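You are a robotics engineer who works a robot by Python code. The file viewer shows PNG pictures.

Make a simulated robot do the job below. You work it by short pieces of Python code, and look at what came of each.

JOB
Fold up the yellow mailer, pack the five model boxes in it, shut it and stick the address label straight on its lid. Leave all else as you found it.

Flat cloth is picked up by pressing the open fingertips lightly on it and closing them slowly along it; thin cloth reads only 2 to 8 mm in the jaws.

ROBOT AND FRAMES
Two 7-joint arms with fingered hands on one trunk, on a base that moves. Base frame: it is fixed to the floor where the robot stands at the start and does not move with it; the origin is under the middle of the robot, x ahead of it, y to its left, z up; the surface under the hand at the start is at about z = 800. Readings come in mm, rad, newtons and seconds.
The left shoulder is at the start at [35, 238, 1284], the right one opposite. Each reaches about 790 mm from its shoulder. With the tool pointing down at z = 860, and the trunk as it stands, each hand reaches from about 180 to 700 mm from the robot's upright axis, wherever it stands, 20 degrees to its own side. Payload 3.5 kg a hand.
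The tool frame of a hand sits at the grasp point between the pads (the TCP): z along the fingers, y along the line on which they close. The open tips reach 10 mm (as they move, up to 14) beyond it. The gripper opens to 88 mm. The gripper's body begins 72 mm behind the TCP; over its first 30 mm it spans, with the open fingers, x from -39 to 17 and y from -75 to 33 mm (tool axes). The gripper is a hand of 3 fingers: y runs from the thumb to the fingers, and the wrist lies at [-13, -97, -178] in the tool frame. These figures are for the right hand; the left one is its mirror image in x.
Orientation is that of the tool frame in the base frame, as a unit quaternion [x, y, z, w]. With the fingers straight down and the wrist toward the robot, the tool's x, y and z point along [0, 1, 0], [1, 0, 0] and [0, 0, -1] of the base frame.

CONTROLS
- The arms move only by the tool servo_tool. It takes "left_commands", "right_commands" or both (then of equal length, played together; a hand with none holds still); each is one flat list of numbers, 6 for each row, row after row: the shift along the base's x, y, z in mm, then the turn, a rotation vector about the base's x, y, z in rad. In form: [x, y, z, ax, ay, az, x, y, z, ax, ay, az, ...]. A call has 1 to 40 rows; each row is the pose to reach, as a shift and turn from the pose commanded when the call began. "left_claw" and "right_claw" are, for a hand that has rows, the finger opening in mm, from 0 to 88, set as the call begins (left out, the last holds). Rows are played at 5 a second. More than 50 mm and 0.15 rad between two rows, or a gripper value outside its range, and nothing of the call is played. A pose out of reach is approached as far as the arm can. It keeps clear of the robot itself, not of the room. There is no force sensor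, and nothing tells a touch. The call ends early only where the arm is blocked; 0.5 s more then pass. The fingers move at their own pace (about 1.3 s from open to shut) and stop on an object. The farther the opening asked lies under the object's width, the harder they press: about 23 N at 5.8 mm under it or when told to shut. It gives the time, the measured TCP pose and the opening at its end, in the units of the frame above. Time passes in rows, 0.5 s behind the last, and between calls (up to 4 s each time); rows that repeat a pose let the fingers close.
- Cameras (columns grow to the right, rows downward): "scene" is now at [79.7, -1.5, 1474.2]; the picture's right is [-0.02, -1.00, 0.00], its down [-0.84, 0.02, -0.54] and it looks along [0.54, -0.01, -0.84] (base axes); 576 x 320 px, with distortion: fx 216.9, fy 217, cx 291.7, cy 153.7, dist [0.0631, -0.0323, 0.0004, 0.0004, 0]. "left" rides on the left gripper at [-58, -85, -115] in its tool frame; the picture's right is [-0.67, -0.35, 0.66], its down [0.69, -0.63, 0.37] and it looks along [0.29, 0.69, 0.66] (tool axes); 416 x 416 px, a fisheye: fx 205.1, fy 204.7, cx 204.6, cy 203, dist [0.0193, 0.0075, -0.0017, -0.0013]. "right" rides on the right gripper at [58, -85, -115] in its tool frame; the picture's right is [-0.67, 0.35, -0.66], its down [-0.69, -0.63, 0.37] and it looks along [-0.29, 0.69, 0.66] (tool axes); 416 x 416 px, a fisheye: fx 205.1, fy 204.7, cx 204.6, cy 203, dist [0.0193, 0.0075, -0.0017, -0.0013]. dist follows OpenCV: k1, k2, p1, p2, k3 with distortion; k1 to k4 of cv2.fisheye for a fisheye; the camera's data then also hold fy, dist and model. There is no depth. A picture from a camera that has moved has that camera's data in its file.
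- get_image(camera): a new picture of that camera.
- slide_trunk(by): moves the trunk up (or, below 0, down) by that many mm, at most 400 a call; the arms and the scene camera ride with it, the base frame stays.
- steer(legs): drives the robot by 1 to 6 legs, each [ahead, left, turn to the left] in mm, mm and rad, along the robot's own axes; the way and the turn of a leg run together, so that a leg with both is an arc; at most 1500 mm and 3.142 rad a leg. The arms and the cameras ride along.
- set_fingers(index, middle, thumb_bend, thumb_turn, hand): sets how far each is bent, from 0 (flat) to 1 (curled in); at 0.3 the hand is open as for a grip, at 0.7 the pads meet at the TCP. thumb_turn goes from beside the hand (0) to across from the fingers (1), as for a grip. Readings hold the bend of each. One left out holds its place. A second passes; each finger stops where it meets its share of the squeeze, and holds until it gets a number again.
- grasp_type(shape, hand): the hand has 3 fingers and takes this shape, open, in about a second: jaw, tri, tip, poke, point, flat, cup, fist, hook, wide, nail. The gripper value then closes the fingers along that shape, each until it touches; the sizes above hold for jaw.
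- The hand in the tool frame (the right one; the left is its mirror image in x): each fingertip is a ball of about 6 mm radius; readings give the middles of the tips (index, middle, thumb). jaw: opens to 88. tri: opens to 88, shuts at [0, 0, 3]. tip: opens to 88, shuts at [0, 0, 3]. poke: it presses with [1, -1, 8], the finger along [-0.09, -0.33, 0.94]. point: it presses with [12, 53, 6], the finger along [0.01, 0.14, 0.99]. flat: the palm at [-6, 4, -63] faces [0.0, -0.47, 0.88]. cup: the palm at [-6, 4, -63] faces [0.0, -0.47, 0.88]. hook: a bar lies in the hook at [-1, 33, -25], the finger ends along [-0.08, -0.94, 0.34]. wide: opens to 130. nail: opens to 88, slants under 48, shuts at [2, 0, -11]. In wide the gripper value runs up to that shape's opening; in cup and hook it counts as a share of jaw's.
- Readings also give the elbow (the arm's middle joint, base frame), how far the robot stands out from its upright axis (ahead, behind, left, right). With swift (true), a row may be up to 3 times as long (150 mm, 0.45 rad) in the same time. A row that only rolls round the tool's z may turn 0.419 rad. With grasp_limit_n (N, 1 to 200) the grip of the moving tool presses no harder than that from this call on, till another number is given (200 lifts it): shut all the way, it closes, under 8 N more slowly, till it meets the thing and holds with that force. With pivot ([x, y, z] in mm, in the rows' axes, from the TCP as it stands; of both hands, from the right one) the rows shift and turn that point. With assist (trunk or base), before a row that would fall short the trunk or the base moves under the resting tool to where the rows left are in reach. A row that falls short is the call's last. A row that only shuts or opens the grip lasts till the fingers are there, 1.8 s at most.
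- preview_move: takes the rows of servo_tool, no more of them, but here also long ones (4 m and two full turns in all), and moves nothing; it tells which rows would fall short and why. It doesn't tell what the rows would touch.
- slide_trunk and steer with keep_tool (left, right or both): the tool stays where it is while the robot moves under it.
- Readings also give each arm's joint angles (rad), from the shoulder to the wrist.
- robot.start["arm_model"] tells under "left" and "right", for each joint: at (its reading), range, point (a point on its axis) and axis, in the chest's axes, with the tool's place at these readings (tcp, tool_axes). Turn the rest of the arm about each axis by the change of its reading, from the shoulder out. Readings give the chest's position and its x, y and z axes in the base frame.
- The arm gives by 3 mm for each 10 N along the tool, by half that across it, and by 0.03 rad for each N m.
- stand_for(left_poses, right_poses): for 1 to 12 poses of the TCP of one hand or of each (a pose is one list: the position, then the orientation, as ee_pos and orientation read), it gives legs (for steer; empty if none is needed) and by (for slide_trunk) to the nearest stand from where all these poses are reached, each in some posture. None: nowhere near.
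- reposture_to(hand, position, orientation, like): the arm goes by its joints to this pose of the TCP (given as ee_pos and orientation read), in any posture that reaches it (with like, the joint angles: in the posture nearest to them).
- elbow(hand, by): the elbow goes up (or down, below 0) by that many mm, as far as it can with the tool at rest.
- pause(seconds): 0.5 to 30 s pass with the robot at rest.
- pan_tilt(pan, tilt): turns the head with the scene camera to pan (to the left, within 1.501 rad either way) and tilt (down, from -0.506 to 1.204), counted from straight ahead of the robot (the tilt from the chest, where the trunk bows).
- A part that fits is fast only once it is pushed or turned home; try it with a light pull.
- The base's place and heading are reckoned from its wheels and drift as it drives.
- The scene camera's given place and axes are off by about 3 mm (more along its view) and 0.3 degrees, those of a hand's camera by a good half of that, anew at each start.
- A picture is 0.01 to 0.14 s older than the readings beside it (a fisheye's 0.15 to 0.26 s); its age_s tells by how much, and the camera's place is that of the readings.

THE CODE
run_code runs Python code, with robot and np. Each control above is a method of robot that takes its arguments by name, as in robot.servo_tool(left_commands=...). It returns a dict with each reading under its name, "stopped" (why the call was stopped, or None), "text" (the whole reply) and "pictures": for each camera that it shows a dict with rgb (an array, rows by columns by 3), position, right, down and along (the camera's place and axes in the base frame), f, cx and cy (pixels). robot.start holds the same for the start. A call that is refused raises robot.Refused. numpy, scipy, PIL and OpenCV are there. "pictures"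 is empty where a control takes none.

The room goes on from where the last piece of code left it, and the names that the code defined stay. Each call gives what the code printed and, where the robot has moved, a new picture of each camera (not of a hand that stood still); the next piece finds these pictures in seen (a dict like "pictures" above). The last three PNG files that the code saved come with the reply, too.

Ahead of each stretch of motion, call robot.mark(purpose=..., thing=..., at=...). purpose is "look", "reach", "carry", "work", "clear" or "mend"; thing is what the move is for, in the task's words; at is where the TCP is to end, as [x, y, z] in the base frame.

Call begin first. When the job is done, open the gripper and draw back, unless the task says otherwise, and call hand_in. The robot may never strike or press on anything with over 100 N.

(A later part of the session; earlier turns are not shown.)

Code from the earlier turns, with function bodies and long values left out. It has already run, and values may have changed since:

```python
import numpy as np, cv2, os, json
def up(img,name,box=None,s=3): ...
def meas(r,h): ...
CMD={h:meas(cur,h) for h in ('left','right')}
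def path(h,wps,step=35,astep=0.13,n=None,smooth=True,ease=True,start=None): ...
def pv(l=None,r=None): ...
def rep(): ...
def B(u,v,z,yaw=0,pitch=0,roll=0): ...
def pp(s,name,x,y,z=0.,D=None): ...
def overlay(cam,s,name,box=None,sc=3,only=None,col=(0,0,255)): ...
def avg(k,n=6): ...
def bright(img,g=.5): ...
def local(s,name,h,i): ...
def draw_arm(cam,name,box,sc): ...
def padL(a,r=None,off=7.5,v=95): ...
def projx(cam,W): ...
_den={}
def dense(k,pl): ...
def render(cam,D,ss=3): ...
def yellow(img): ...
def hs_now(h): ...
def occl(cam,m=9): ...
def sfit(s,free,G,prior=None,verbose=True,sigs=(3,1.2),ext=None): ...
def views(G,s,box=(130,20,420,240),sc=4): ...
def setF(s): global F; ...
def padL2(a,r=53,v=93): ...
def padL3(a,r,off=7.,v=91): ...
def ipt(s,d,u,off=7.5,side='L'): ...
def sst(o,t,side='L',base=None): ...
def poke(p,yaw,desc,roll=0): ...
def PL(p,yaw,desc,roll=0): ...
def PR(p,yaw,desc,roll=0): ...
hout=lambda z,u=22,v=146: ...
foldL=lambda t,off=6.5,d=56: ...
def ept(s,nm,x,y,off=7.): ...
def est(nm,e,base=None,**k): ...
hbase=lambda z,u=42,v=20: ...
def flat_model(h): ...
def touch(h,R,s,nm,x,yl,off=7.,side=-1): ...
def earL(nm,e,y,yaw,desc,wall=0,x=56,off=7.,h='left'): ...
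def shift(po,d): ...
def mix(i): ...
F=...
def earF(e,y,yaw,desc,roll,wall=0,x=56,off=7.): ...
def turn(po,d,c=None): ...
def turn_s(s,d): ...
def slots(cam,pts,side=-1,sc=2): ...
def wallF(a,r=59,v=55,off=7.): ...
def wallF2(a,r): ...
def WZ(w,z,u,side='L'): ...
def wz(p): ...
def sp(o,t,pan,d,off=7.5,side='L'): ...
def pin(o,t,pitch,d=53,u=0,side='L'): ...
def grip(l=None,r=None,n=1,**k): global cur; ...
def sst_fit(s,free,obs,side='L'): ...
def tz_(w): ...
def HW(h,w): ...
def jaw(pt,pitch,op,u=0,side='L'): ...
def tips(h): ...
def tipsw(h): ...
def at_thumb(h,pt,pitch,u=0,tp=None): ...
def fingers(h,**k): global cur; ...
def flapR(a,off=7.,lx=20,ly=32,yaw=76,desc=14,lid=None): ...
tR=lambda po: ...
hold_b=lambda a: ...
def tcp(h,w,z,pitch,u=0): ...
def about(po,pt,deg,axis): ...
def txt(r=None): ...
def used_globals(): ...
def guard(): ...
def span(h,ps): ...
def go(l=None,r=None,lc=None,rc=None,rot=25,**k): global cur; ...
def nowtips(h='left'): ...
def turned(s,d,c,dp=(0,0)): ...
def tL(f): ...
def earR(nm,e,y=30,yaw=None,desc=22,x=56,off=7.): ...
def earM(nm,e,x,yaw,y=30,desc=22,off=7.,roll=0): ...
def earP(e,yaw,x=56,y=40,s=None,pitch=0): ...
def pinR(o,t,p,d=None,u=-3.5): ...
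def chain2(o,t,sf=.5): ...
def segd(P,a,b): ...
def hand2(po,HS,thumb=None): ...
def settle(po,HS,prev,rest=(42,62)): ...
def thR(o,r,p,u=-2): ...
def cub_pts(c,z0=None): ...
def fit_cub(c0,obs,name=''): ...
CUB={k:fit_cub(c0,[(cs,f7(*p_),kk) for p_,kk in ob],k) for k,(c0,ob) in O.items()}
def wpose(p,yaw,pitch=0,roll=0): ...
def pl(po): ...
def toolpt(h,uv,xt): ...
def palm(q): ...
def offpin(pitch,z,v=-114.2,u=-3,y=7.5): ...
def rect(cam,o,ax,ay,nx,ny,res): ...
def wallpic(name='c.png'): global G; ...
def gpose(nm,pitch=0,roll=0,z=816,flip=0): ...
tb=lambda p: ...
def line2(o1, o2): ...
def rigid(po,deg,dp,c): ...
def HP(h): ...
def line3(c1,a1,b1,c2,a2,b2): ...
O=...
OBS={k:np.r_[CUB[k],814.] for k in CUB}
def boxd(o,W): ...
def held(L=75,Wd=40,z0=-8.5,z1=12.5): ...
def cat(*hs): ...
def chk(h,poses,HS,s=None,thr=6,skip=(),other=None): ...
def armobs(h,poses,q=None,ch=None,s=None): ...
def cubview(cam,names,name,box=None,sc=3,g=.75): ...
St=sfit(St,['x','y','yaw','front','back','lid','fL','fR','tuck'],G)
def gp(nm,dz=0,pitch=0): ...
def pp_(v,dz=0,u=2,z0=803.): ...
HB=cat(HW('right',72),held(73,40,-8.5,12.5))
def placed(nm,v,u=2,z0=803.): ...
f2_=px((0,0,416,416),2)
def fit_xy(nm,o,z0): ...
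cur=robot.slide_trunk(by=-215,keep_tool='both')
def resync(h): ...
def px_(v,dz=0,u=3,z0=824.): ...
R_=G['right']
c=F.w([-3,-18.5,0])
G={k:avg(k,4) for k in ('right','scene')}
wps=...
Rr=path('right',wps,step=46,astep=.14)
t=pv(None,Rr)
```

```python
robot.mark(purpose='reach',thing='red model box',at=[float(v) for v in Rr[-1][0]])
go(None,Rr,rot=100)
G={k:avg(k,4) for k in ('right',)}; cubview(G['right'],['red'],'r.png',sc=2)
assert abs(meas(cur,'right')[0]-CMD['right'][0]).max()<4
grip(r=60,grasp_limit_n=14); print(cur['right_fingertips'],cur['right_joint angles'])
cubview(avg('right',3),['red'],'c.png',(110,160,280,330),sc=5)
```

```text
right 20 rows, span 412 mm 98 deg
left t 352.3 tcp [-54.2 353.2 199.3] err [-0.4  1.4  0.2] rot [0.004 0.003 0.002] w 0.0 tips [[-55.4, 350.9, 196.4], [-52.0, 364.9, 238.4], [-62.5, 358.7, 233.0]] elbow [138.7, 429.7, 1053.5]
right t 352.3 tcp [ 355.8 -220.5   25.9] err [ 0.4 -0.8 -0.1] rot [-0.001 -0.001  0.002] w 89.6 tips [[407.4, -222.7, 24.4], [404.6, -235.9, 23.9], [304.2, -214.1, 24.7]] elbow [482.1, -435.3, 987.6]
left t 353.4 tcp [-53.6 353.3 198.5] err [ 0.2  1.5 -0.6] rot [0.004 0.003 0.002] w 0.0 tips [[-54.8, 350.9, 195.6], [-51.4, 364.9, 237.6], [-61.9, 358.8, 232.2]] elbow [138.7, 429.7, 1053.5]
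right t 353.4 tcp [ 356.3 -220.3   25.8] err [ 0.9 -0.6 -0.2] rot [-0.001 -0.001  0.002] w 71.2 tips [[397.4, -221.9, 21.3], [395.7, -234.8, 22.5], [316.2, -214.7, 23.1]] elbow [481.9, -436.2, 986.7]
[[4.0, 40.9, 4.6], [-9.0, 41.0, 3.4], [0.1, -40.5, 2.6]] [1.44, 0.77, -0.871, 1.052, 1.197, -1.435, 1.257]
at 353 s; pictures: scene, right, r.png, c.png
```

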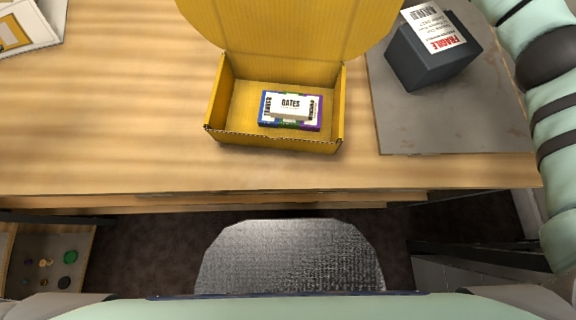

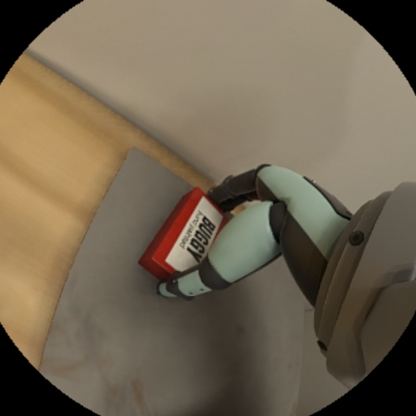

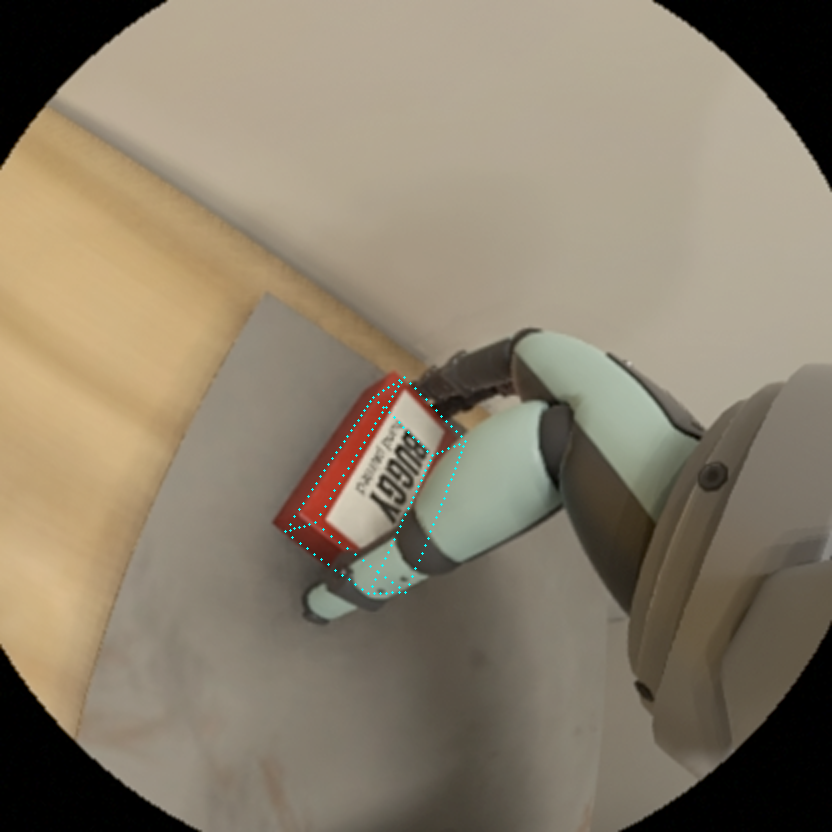

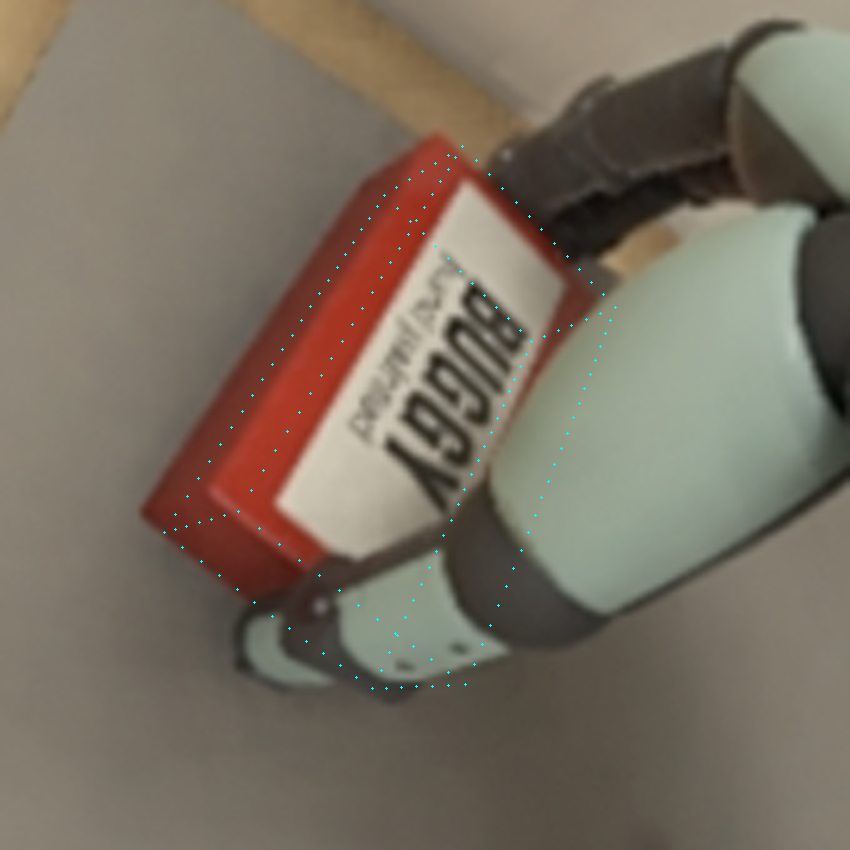

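```python
HBr=cat(HW('right',72),held(73,48,-8.5,12.5))
wps=[gp('red',45),wpose([790,-320,918],-9),wpose([650,-385,940],-5)]
Rr=path('right',wps,step=46); chk('right',Rr,HBr,thr=8,skip=('red',)); armobs('right',Rr); t=pv(None,Rr); assert 'short' not in t
robot.mark(purpose='carry',thing='red model box',at=[float(v) for v in pp_(62,1)[0]])
go(None,Rr)
cur=robot.slide_trunk(by=200,keep_tool='both'); print(cur['stopped']); txt()
for h in ('left','right'): d=resync(h); CMD[h]=(CMD[h][0]+d,CMD[h][1])
rep(); print(cur['chest position'],cur['trunk travel left (down, up)'],cur['right_joint angles'])
wps=[wpose([560,-370,938],-4),wpose([484,-235,935],-3),pp_(42,100,0),pp_(62.5,45),pp_(62.5,1)]
Rr=path('right',wps,step=46); chk('right',Rr,HBr,thr=8,skip=('red',)); armobs('right',Rr); t=pv(None,Rr)
cubview(avg('right',3),[],'c.png',(110,160,280,330),sc=5)
```

```text
right arm {'table': (147, 1), 'err': (0, 8), 'near': (363, 8), 'far': (-539, 1), 'disp': (69, 1), 'label': (71, 1), 'lid': (132, 1), 'fL': (317, 1), 'fR': (79, 1), 'tuck': (135, 1)} end elbow [ 363. -598. 1060.] [ 1.19  1.48 -0.62  2.01  1.67 -1.69  1.53]
preview: every row is in reach
right fingertips at the last pose, as now bent (base frame): [[691.0, -384.0, 936.0], [690.0, -398.0, 937.0], [609.0, -382.0, 937.0]]
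right 8 rows, span 234 mm 5 deg
left t 355.5 tcp [-53.7 352.8 198.5] err [ 0.1  1.  -0.6] rot [0.004 0.003 0.002] w 0.0 tips [[-54.9, 350.4, 195.6], [-51.5, 364.4, 237.6], [-62.0, 358.3, 232.2]] elbow [138.4, 430.4, 1054.7]
right t 355.5 tcp [ 173.9 -313.5  139.5] err [ 1.  -0.7 -0.5] rot [-0.008 -0.006  0.001] w 71.2 tips [[215.0, -311.3, 135.1], [214.5, -324.3, 136.4], [133.5, -311.6, 136.7]] elbow [359.7, -601.7, 1066.2]
None
left cmd shift [ 0. -0. -0.]
right cmd shift [ 0.7 -0.2  0.2]
left t 359.0 tcp [-52.9 352.4 198.1] err [ 0.9  0.6 -1. ] rot [0.004 0.003 0.002] w 0.0 tips [[-54.2, 350.0, 195.2], [-50.8, 364.1, 237.2], [-61.3, 357.9, 231.8]] elbow [120.4, 404.6, 1151.3]
right t 359.0 tcp [ 172.5 -312.7  137.7] err [-1.1  0.3 -2.5] rot [-0.01   0.001 -0.   ] w 71.1 tips [[213.5, -310.6, 133.0], [213.0, -323.6, 134.3], [132.0, -310.7, 135.1]] elbow [323.3, -562.1, 1161.4]
[51.7, -120.2, 1254.0] [-331.0, 123.0] [0.806, 1.044, -0.902, 1.609, 1.049, -1.239, 1.351]
  row 14 {'BOX-blue': 0.4}
  row 15 {'BOX-blue': -3.0, 'BOX-base+': 1.0, 'mi2-base+': 4.0, 'ix2-base+': 4.0, 'BOX-table': 4.0, 'mi2-blue': 4.7}
right arm {'table': (144, 15), 'err': (0, 15), 'near': (315, 6), 'far': (-511, 15), 'disp': (184, 1), 'label': (189, 1), 'lid': (136, 15), 'fL': (144, 15), 'fR': (149, 1), 'tuck': (138, 14)} end elbow [ 346. -284. 1064.] [ 0.94  0.05 -1.34  1.24  0.72 -1.66  2.13]
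preview: every row is in reach
right fingertips at the last pose, as now bent (base frame): [[536.0, 1.0, 813.0], [536.0, -13.0, 814.0], [454.0, 0.0, 813.0]]
at 359 s; pictures: scene, right, c.png
```

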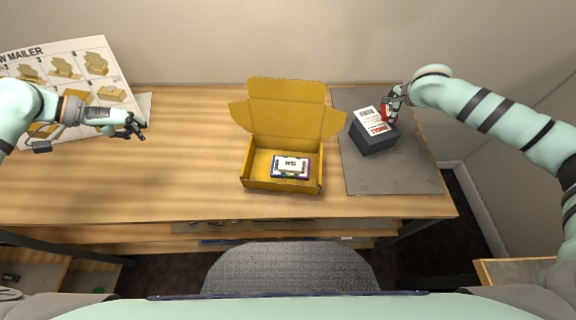

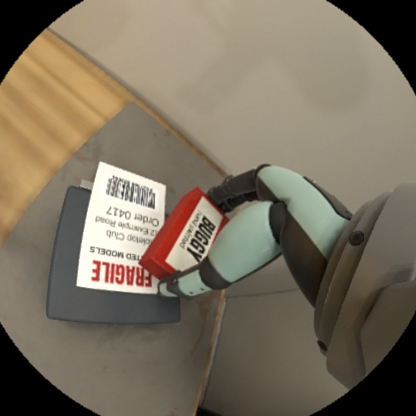

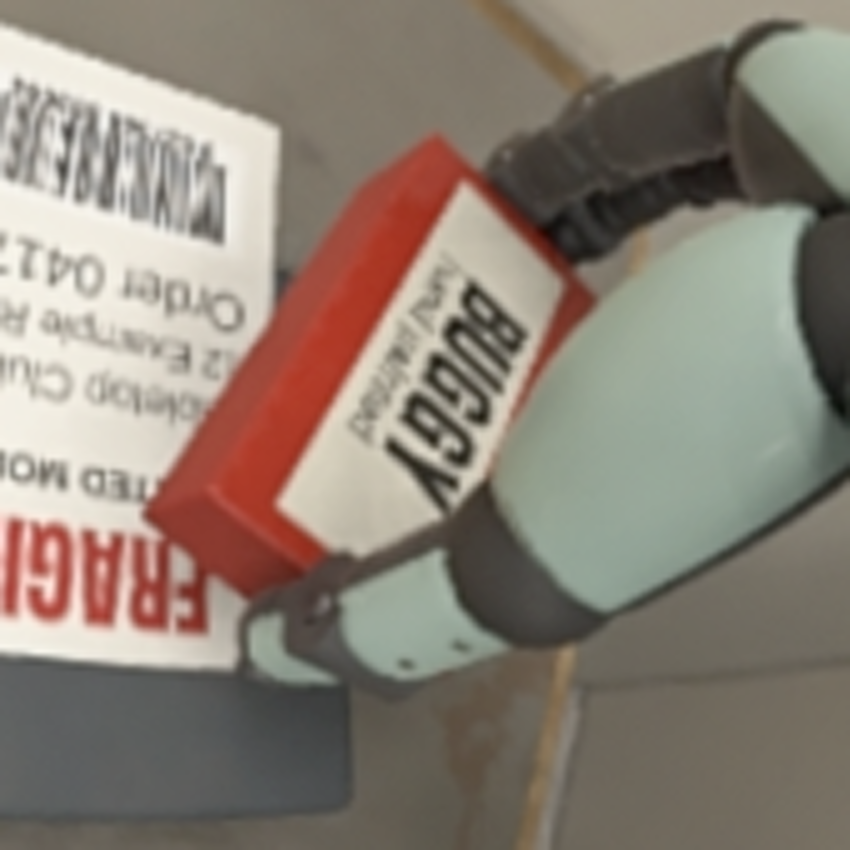

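```python
Gl={k:avg(k,10) for k in ('right','scene')}
wps[-2:]=[pp_(63.5,45),pp_(63.5,1)]
Rr=path('right',wps,step=46)
go(None,Rr); placed('red',68.5,3)
G={k:avg(k,4) for k in ('right',)}
cubview(G['right'],['red','white'],'r.png',sc=2)
```

```text
right 15 rows, span 433 mm 3 deg
left t 362.5 tcp [-53.6 351.9 199.2] err [0.2 0.1 0.1] rot [0.004 0.003 0.002] w 0.0 tips [[-54.9, 349.5, 196.3], [-51.4, 363.5, 238.3], [-62.0, 357.4, 232.9]] elbow [119.6, 405.8, 1155.4]
right t 362.5 tcp [ 0.7 65.6 16. ] err [-1.3  1.1 -0.5] rot [ 0.    -0.006 -0.003] w 70.2 tips [[41.3, 70.9, 12.0], [41.7, 56.4, 12.8], [-39.8, 65.1, 13.3]] elbow [342.0, -281.3, 1065.8]
at 363 s; pictures: scene, right, r.png
```

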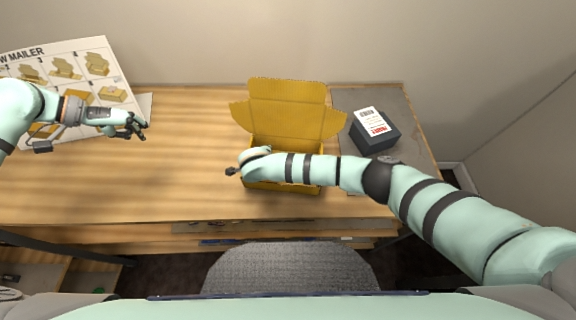

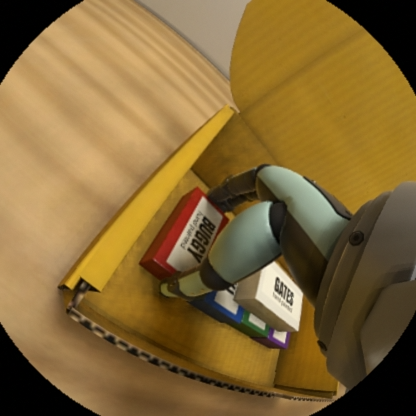

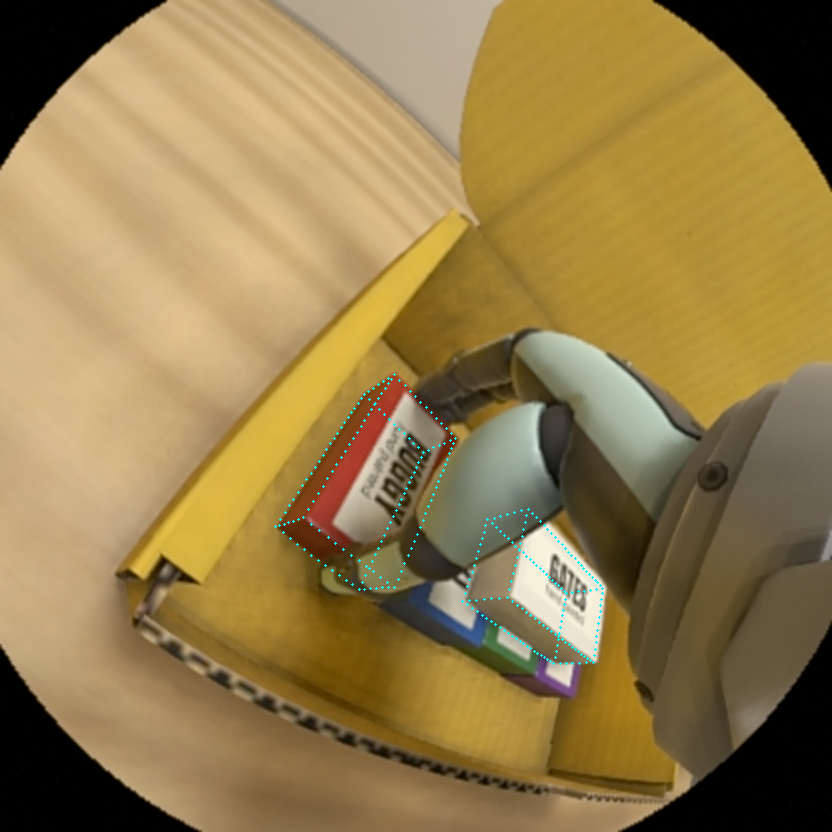

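```python
G={k:avg(k,6) for k in ('scene','left','right')}
s2=sfit(St,['x','y','yaw','back','lid','tuck'],G)
views(G,s2,box=(200,50,380,220),sc=6)
print(F.l(pp(s2,'tuck',70,0)).round(1),F.l(pp(s2,'tuck',0,0)).round(1),F.l(pp(s2,'lid',0,0)).round(1))
```

```text
{'x': 492.7, 'y': -63.9, 'yaw': -2.4, 'back': 82.5, 'lid': 5.5, 'tuck': 5.6} cost 970.7
[ 89.5   1.4 293.7] [ 93.8   1.4 223.8] [88.5  1.4 73.9]
at 363 s; pictures: s.png, l.png, r.png
```

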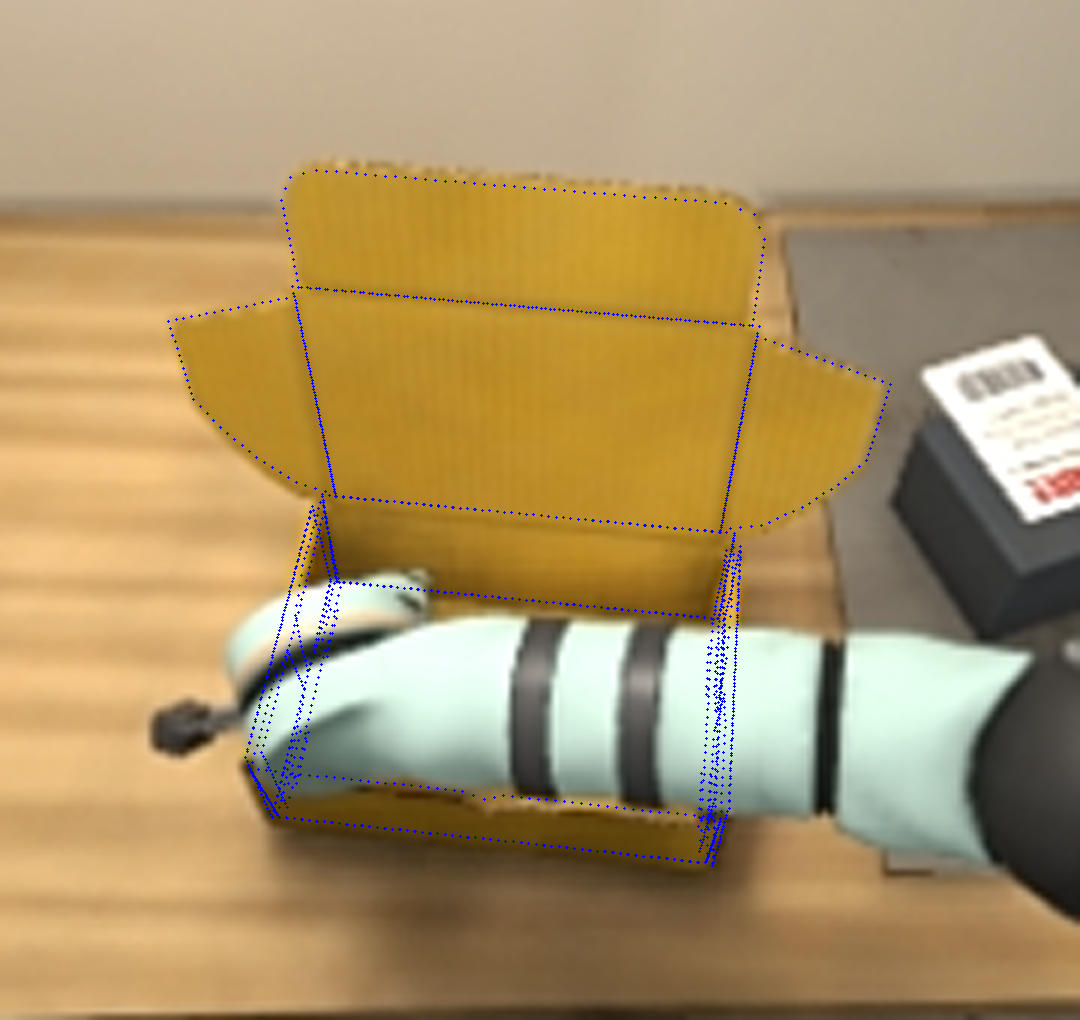

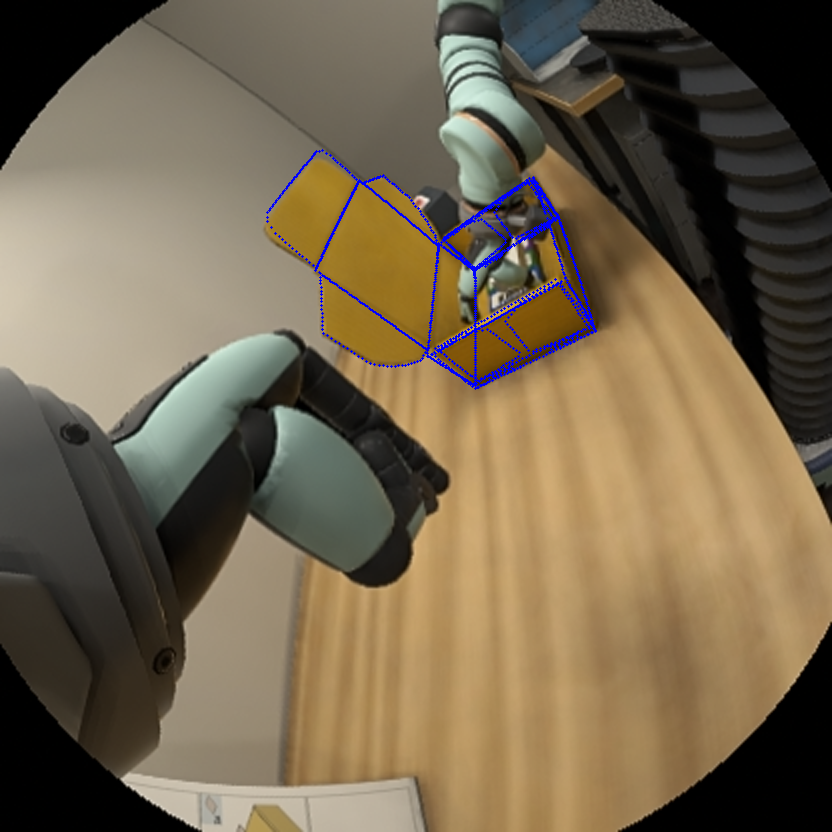

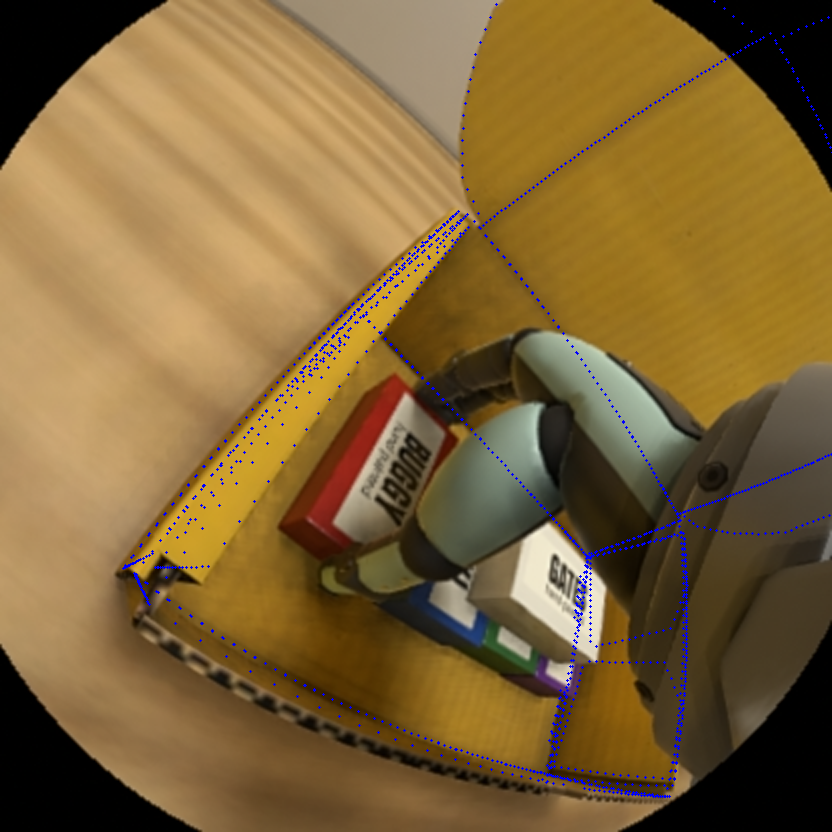

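```python
St.update(x=491.3,y=-64.5,yaw=-2.4,back=83,front=83,lid=4.5,tuck=0.5,fL=0,fR=0); setF(St)
MID=[-1,0,3]
def tkpin(Tt,pitch,lid=None,d=55,v=0,s=None):
    s=dict(s or St,tuck=Tt); 
    if lid is not None: s['lid']=lid
    R=F.ori(0,pitch,0); return (pp(s,'tuck',d,v)-R@MID,R),s
pin0,_=tkpin(0.5,14); print(F.l(pin0[0]))
hov=shift(pin0,[-3,0,36])
wps=[shift(CMD['right'],[0,0,55]),B(2,55,130,0,2),B(22,20,262,0,9),B(55,3,318,0,13),hov]
Rr=path('right',wps,step=46)
chk('right',Rr,lambda i:HW('right',90 if i<4 else 60),thr=10); q_=armobs('right',Rr); t=pv(None,Rr); print(len(Rr))
arc=[tkpin(Tt,pt,ld) for Tt,pt,ld in ((0.5,14,4.5),(12,22,5),(25,30,4.5),(40,39,3),(55,48,1.5),(70,57,0),(83,65,-1.5),(94,72,-2.5),(103,77,-3))]
print([F.l(a[0][0]).round(0).tolist() for a in arc])
chk('right',[a[0] for a in arc],HW('right',4),s=lambda i:arc[i][1],thr=3); armobs('right',[a[0] for a in arc],q=q_,s=lambda i:arc[i][1]); t=pv(None,Rr+[a[0] for a in arc])
```

```text
[ 93.33307681   1.         281.69048497]
  row 1 {'ix2-red': 9.1, 'mi2-red': 9.7}
right arm {'table': (164, 1), 'err': (0, 10), 'near': (395, 8), 'far': (-503, 1), 'disp': (220, 4), 'label': (242, 5), 'lid': (138, 1), 'fL': (146, 1), 'fR': (159, 1), 'tuck': (139, 1)} end elbow [ 407. -334. 1150.] [ 1.16  0.3  -0.82  1.76  1.11 -2.35  2.08]
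preview: every row is in reach
right fingertips at the last pose, as now bent (base frame): [[622.0, -64.0, 1124.0], [622.0, -78.0, 1125.0], [543.0, -67.0, 1105.0]]
10
[[93.0, 1.0, 282.0], [80.0, 1.0, 281.0], [70.0, 1.0, 277.0], [62.0, 1.0, 270.0], [56.0, 1.0, 261.0], [52.0, 1.0, 249.0], [52.0, 1.0, 238.0], [53.0, 1.0, 228.0], [54.0, 1.0, 219.0]]
  row 1 {'mi2-tuck-': -0.3, 'ix2-tuck-': -0.3, 'th2-tuck+': -0.0}
  row 2 {'mi2-tuck-': -0.2, 'ix2-tuck-': -0.2, 'th2-tuck+': 0.0}
  row 3 {'mi2-tuck-': -0.1, 'ix2-tuck-': -0.1, 'th2-tuck+': 0.1}
  row 4 {'th2-tuck+': 0.0, 'mi2-tuck-': -0.0, 'ix2-tuck-': -0.0}
  row 5 {'th2-tuck+': -0.0, 'mi2-tuck-': -0.0, 'ix2-tuck-': -0.0}
  row 6 {'th2-tuck+': -0.1, 'mi2-tuck-': -0.0, 'ix2-tuck-': -0.0}
  row 7 {'th2-tuck+': -0.3, 'mi2-tuck-': -0.1, 'ix2-tuck-': -0.1}
  row 8 {'th2-tuck+': -0.4, 'mi2-tuck-': -0.2, 'ix2-tuck-': -0.2}
  row 9 {'th2-tuck+': -0.6, 'mi2-tuck-': -0.3, 'ix2-tuck-': -0.3}
right arm {'table': (115, 9), 'err': (0, 9), 'near': (386, 4), 'far': (-467, 9), 'disp': (207, 9), 'label': (232, 9), 'lid': (176, 1), 'fL': (218, 9), 'fR': (181, 1), 'tuck': (128, 7)} end elbow [ 363. -335. 1076.] [ 0.97  0.24 -1.62  1.51 -0.12 -2.37  2.7 ]
preview: every row is in reach
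right fingertips at the last pose, as now bent (base frame): [[558.0, -62.0, 1058.0], [557.0, -76.0, 1059.0], [539.0, -67.0, 979.0]]
at 363 s; pictures: scene
```

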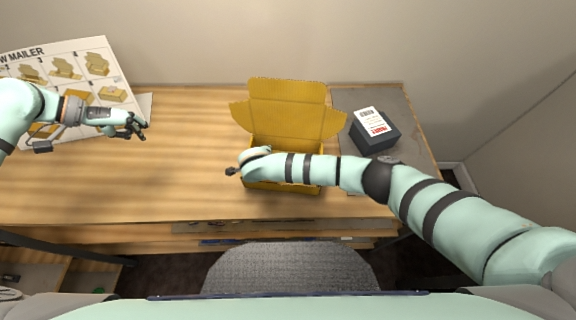

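```python
wps=[shift(CMD['right'],[0,0,55]),B(2,55,130,0,2),B(14,20,265,0,9),B(48,3,325,0,13),shift(pin0,[-3,0,34])]
Rr=path('right',wps,step=46)
dense=path('right',wps,step=10,ease=False); chk('right',dense[4:],HW('right',90),thr=9)
robot.mark(purpose='clear',thing='red model box',at=[float(v) for v in CMD['right'][0]])
grip(r=90)
robot.mark(purpose='reach',thing='tuck flap of the yellow mailer',at=[float(v) for v in pin0[0]])
go(None,Rr)
G={k:avg(k,6) for k in ('scene','left','right')}
s2=sfit(St,['x','y','yaw','back','lid','tuck'],G)
views(G,s2,box=(200,50,380,220),sc=6)
print(F.l(pp(s2,'tuck',55,0)).round(1),F.l(pp(s2,'tuck',0,0)).round(1),F.l(pp(s2,'lid',0,0)).round(1))
```

```text
left t 363.9 tcp [-54.2 351.1 199.1] err [0.6 0.1 0. ] rot [0.004 0.003 0.002] w 0.0 tips [[-55.4, 348.8, 196.2], [-52.0, 362.8, 238.2], [-62.5, 356.6, 232.8]] elbow [119.6, 405.8, 1155.4]
right t 363.9 tcp [ 0.5 64.3 17. ] err [-0.6  0.5  0.5] rot [ 0.    -0.003 -0.003] w 89.3 tips [[50.5, 70.1, 15.1], [51.4, 55.7, 14.4], [-52.0, 64.4, 15.8]] elbow [347.1, -286.2, 1063.5]
right 10 rows, span 320 mm 14 deg
left t 366.5 tcp [-54.5 351.2 199.3] err [0.3 0.2 0.2] rot [0.004 0.003 0.002] w 0.0 tips [[-55.7, 348.9, 196.4], [-52.3, 362.9, 238.4], [-62.8, 356.7, 233.0]] elbow [119.6, 405.8, 1155.4]
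right t 366.5 tcp [ 90.7   1.5 315. ] err [ 0.4  0.5 -0.7] rot [-0.002 -0.001  0.   ] w 89.3 tips [[140.5, 8.1, 325.4], [140.8, -6.9, 324.8], [40.1, 1.4, 301.2]] elbow [416.6, -348.3, 1178.0]
Traceback (most recent call last):
  File "code246", line 9, in <module>
    s2=sfit(St,['x','y','yaw','back','lid','tuck'],G)
  File "code64", line 41, in sfit
    near=cv2.dilate((render(cam,panels(s),1)>0).astype(np.uint8),np.ones((41,41)))>0; w*=near
                     ~~~~~~^^^^^^^^^^^^^^^^^
  File "code64", line 16, in render
    q=dense(k,pl)
TypeError: 'list' object is not callable
at 367 s; pictures: scene, right
```

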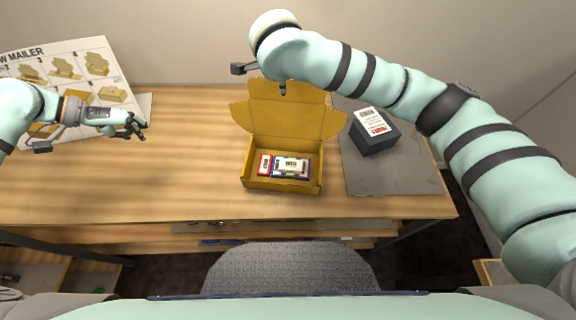

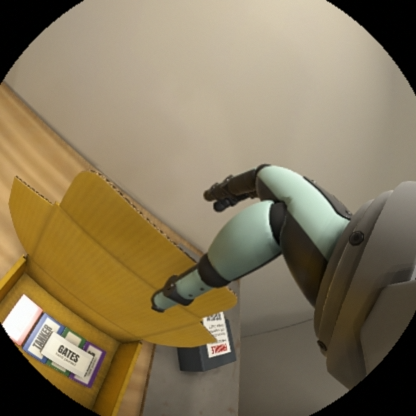

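```python
def dense(k,pl):
    if k not in _den:
        P_=np.array(list(pl)+[pl[0]],float); _den[k]=np.concatenate([a+(b-a)*np.linspace(0,1,max(1,int(np.linalg.norm(b-a)/12))+1)[:-1,None] for a,b in zip(P_,P_[1:])])
    return _den[k]
s2=sfit(St,['x','y','yaw','back','lid','tuck'],G)
views(G,s2,box=(200,50,380,220),sc=6)
print(F.l(pp(s2,'tuck',55,0)).round(1),F.l(pp(s2,'tuck',0,0)).round(1),F.l(pp(s2,'lid',0,0)).round(1))
```

```text
{'x': 490.7, 'y': -65.0, 'yaw': -1.8, 'back': 81.7, 'lid': 4.7, 'tuck': 3.8} cost 4810.0
[ 95.7   0.5 278.5] [ 95.9   0.5 223.5] [86.6  0.4 73.7]
at 367 s; pictures: s.png, l.png, r.png
```

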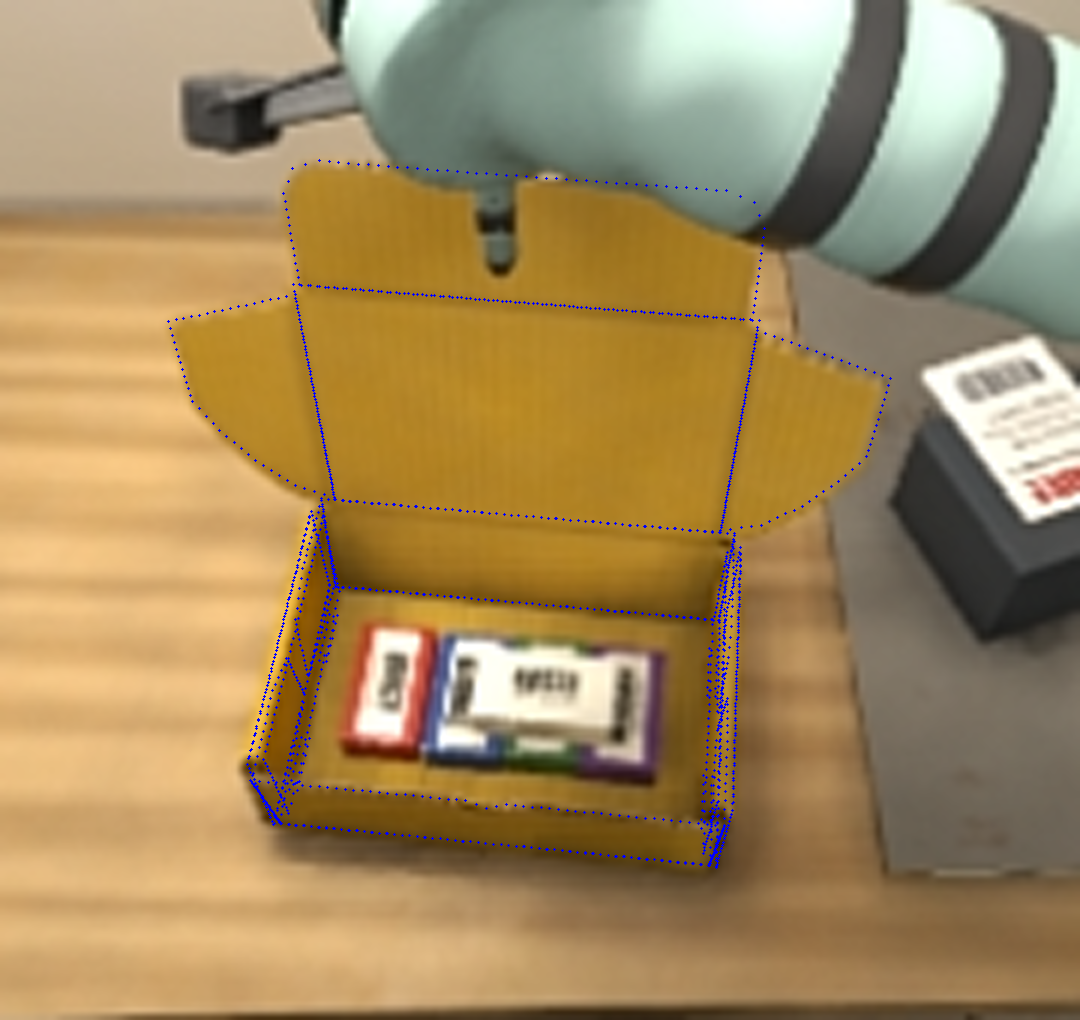

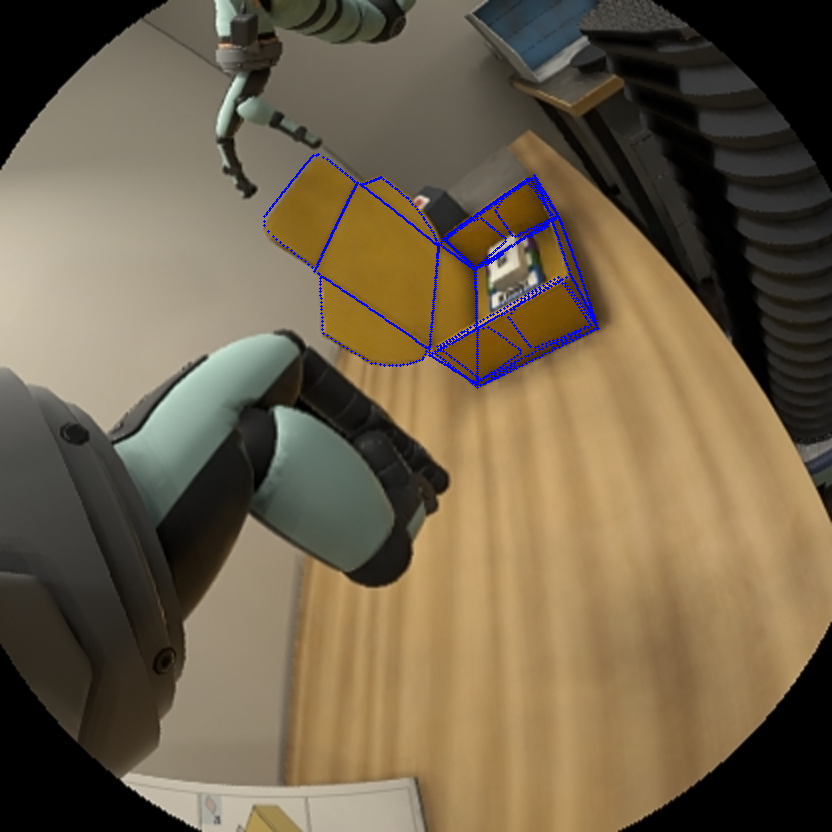

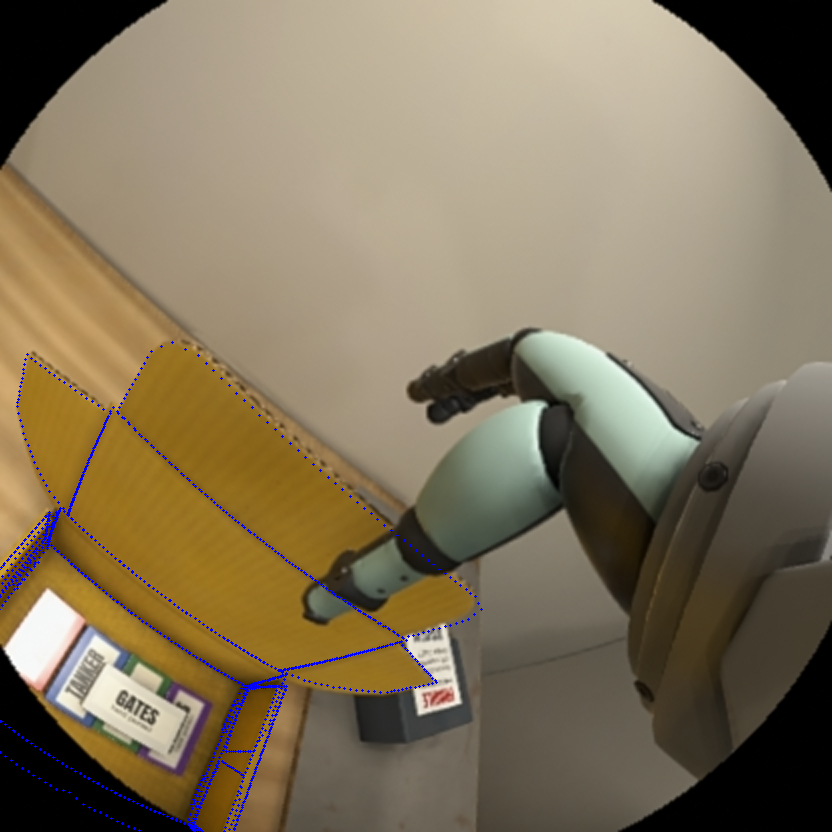

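```python
St.update(x=490.8,y=-64.8,yaw=-2.1,back=82,lid=4.3,tuck=1.5); setF(St)
pin0,_=tkpin(1.5,14); print(F.l(pin0[0]))
Rr=path('right',[pin0],n=2,ease=False)
go(None,Rr+[Rr[-1]]*4,rc=0,grasp_limit_n=200)
tp=np.array(cur['right_fingertips']); print(tp,cur['right_bend'],[local(St,'tuck','right',i) for i in range(3)])
```

```text
[ 97.92504642   1.         281.34725934]
right 6 rows, span 35 mm 0 deg
left t 368.2 tcp [-51.8 351.7 199.2] err [0.6 0.1 0.1] rot [0.004 0.003 0.002] w 0.0 tips [[-53.1, 349.4, 196.3], [-49.6, 363.4, 238.3], [-60.1, 357.3, 232.9]] elbow [119.6, 405.8, 1155.4]
right t 368.2 tcp [ 99.5   1.5 281.6] err [1.6 0.5 0.3] rot [-0.001  0.    -0.005] w 48.4 tips [[128.4, 7.1, 285.9], [128.2, -7.4, 285.4], [69.7, 2.2, 271.6]] elbow [414.6, -353.1, 1166.5]
[[  5.7  29.    2.8]
 [ -8.8  28.8   3.3]
 [  0.5 -31.3   2.5]] [0.49, 0.49, 0.46, 0.99] [array([ 63.6,   7.1, -29.4]), array([ 63.1,  -7.4, -29.3]), array([47.1,  2.2, 28.6])]
at 368 s; pictures: scene, right
```

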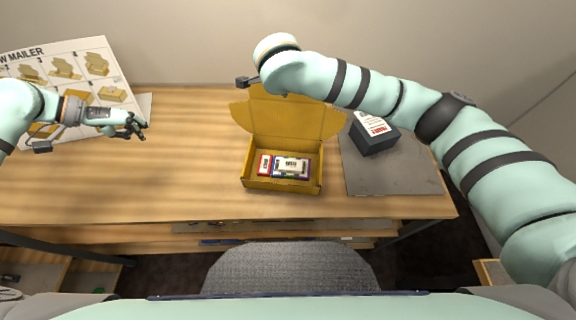

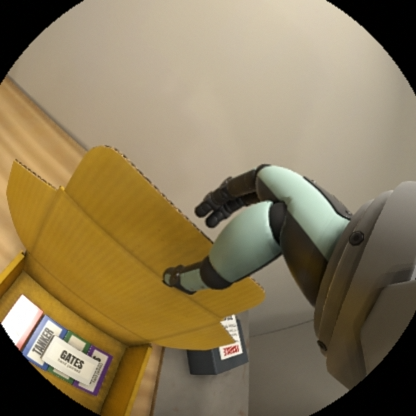

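```python
grip(r=0)
tp=np.array(cur['right_fingertips']); print(tp,cur['right_bend'],[local(St,'tuck','right',i) for i in range(3)])
up(bright(avg('left',4)['rgb'],.8),'l.png',(90,0,310,220),4)
```

```text
left t 371.1 tcp [-51.7 351.7 199.1] err [0.7 0.1 0. ] rot [0.004 0.003 0.002] w 0.0 tips [[-53.0, 349.4, 196.2], [-49.5, 363.4, 238.2], [-60.0, 357.3, 232.8]] elbow [119.6, 405.8, 1155.4]
right t 371.1 tcp [ 98.3   0.6 281.3] err [ 0.4 -0.4 -0. ] rot [-0.001  0.    -0.005] w 0.0 tips [[101.4, 7.0, 278.7], [102.0, -7.2, 279.3], [91.3, 1.2, 277.4]] elbow [411.7, -354.3, 1162.8]
[[ 6.4  2.3  3.2]
 [-7.8  3.1  2.8]
 [ 0.6 -7.8  2.1]] [0.71, 0.71, 0.68, 1.0] [array([55.4,  7. , -2.7]), array([56. , -7.2, -3.3]), array([53.7,  1.2,  7.3])]
at 371 s; pictures: scene, right, l.png
```

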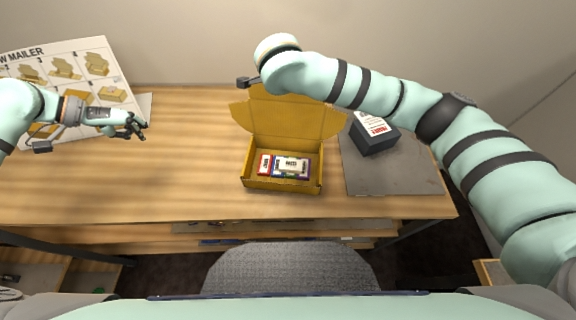

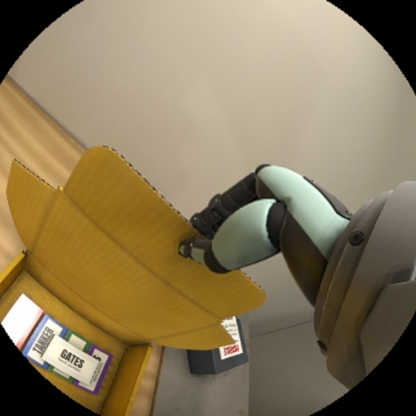

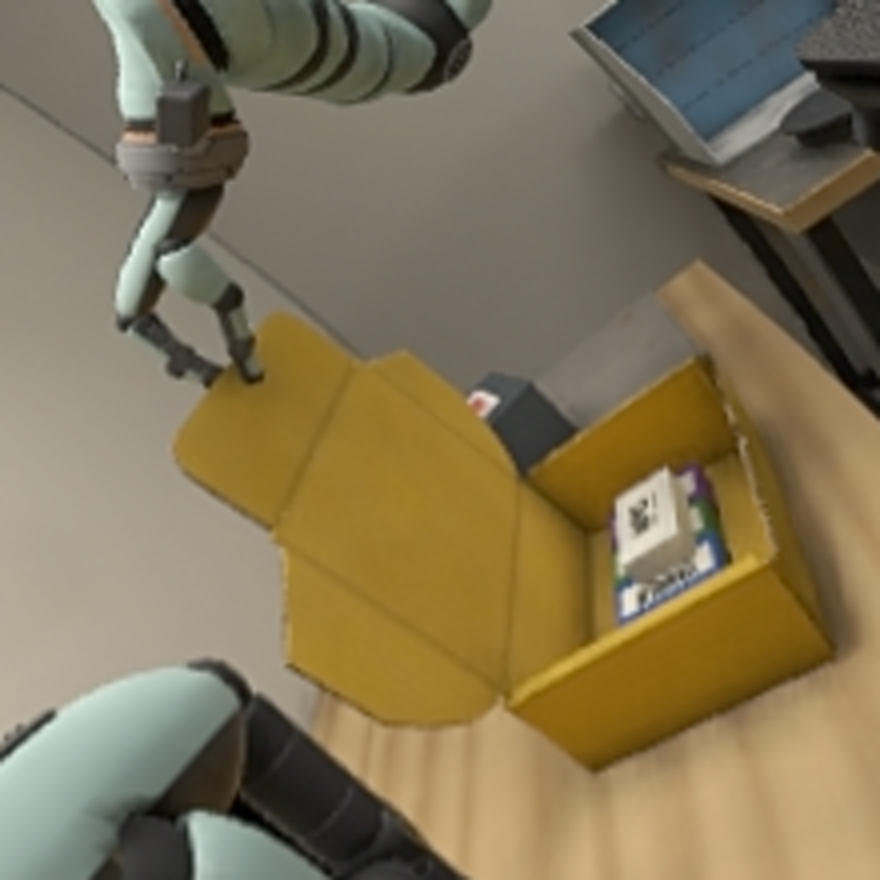

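```python
MID=[-1,-2.4,2.7]
arc=[tkpin(Tt,pt,ld) for Tt,pt,ld in ((8,20,4.8),(18,27,5),(30,35,4.3),(43,43,3),(56,50,1.5),(70,57,0),(83,64,-1.5),(94,71,-2.5),(101,75,-3),(104,77,-3))]
robot.mark(purpose='work',thing='tuck flap of the yellow mailer',at=[float(v) for v in arc[-1][0][0]])
go(None,[a[0] for a in arc[:4]],rot=35)
G={k:avg(k,4) for k in ('scene','left')}
overlay(G['left'],arc[3][1],'l.png',(90,0,310,220),4)
```

```text
right 4 rows, span 34 mm 29 deg
left t 372.2 tcp [-53.7 351.2 199.7] err [-1.3 -0.5  0.6] rot [0.004 0.001 0.003] w 0.0 tips [[-55.0, 348.8, 196.8], [-51.5, 362.8, 238.8], [-62.1, 356.7, 233.4]] elbow [124.6, 400.1, 1151.3]
right t 372.2 tcp [ 61.9   0.6 277.1] err [-4.1 -0.4  6.9] rot [ 0.007 -0.009 -0.005] w 0.0 tips [[66.8, 5.9, 276.4], [67.3, -7.9, 277.1], [57.9, 2.1, 272.1]] elbow [397.9, -358.4, 1131.5]
at 372 s; pictures: scene, right, l.png
```

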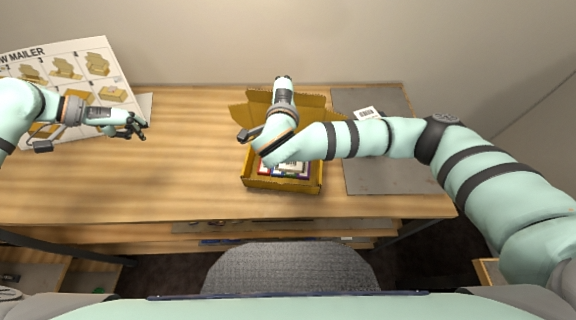

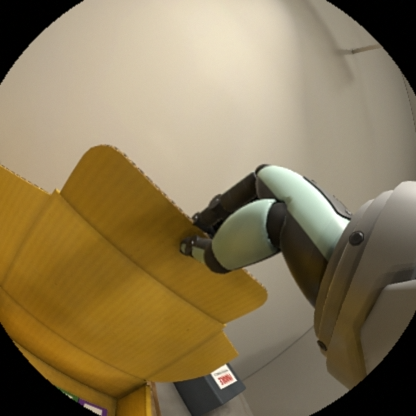

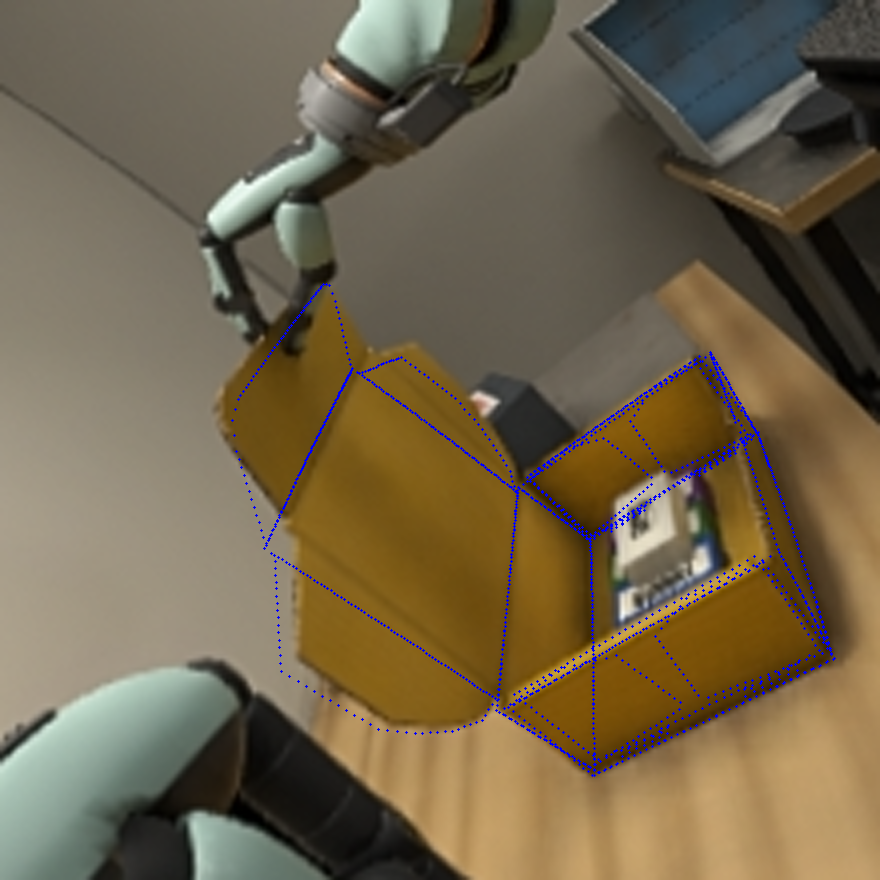

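```python
go(None,[a[0] for a in arc[4:]],rot=40)
G={k:avg(k,4) for k in ('scene','left','right')}
s2=sfit(arc[-1][1],['lid','tuck'],{k:G[k] for k in ('left','right')})
overlay(G['left'],s2,'l.png',(90,0,310,220),4)
print([local(s2,'tuck','right',i) for i in range(3)])
```

```text
right 6 rows, span 50 mm 34 deg
left t 374.1 tcp [-52.7 353.5 198.7] err [-0.3  1.9 -0.4] rot [0.004 0.003 0.002] w 0.0 tips [[-54.0, 351.2, 195.8], [-50.4, 365.2, 237.8], [-61.0, 359.0, 232.4]] elbow [124.6, 400.1, 1151.3]
right t 374.1 tcp [ 55.8   0.9 223.5] err [-2.7 -0.1  2.4] rot [ 0.003 -0.012  0.004] w 0.0 tips [[58.7, 5.7, 224.1], [59.1, -6.9, 224.4], [55.6, 2.1, 216.1]] elbow [357.9, -344.3, 1071.1]
{'lid': -3.8, 'tuck': 101.7} cost 649.4
[array([59. ,  5.7, -3.4]), array([58.5, -6.9, -3.7]), array([62. ,  2.1,  4.7])]
at 374 s; pictures: scene, right, l.png
```

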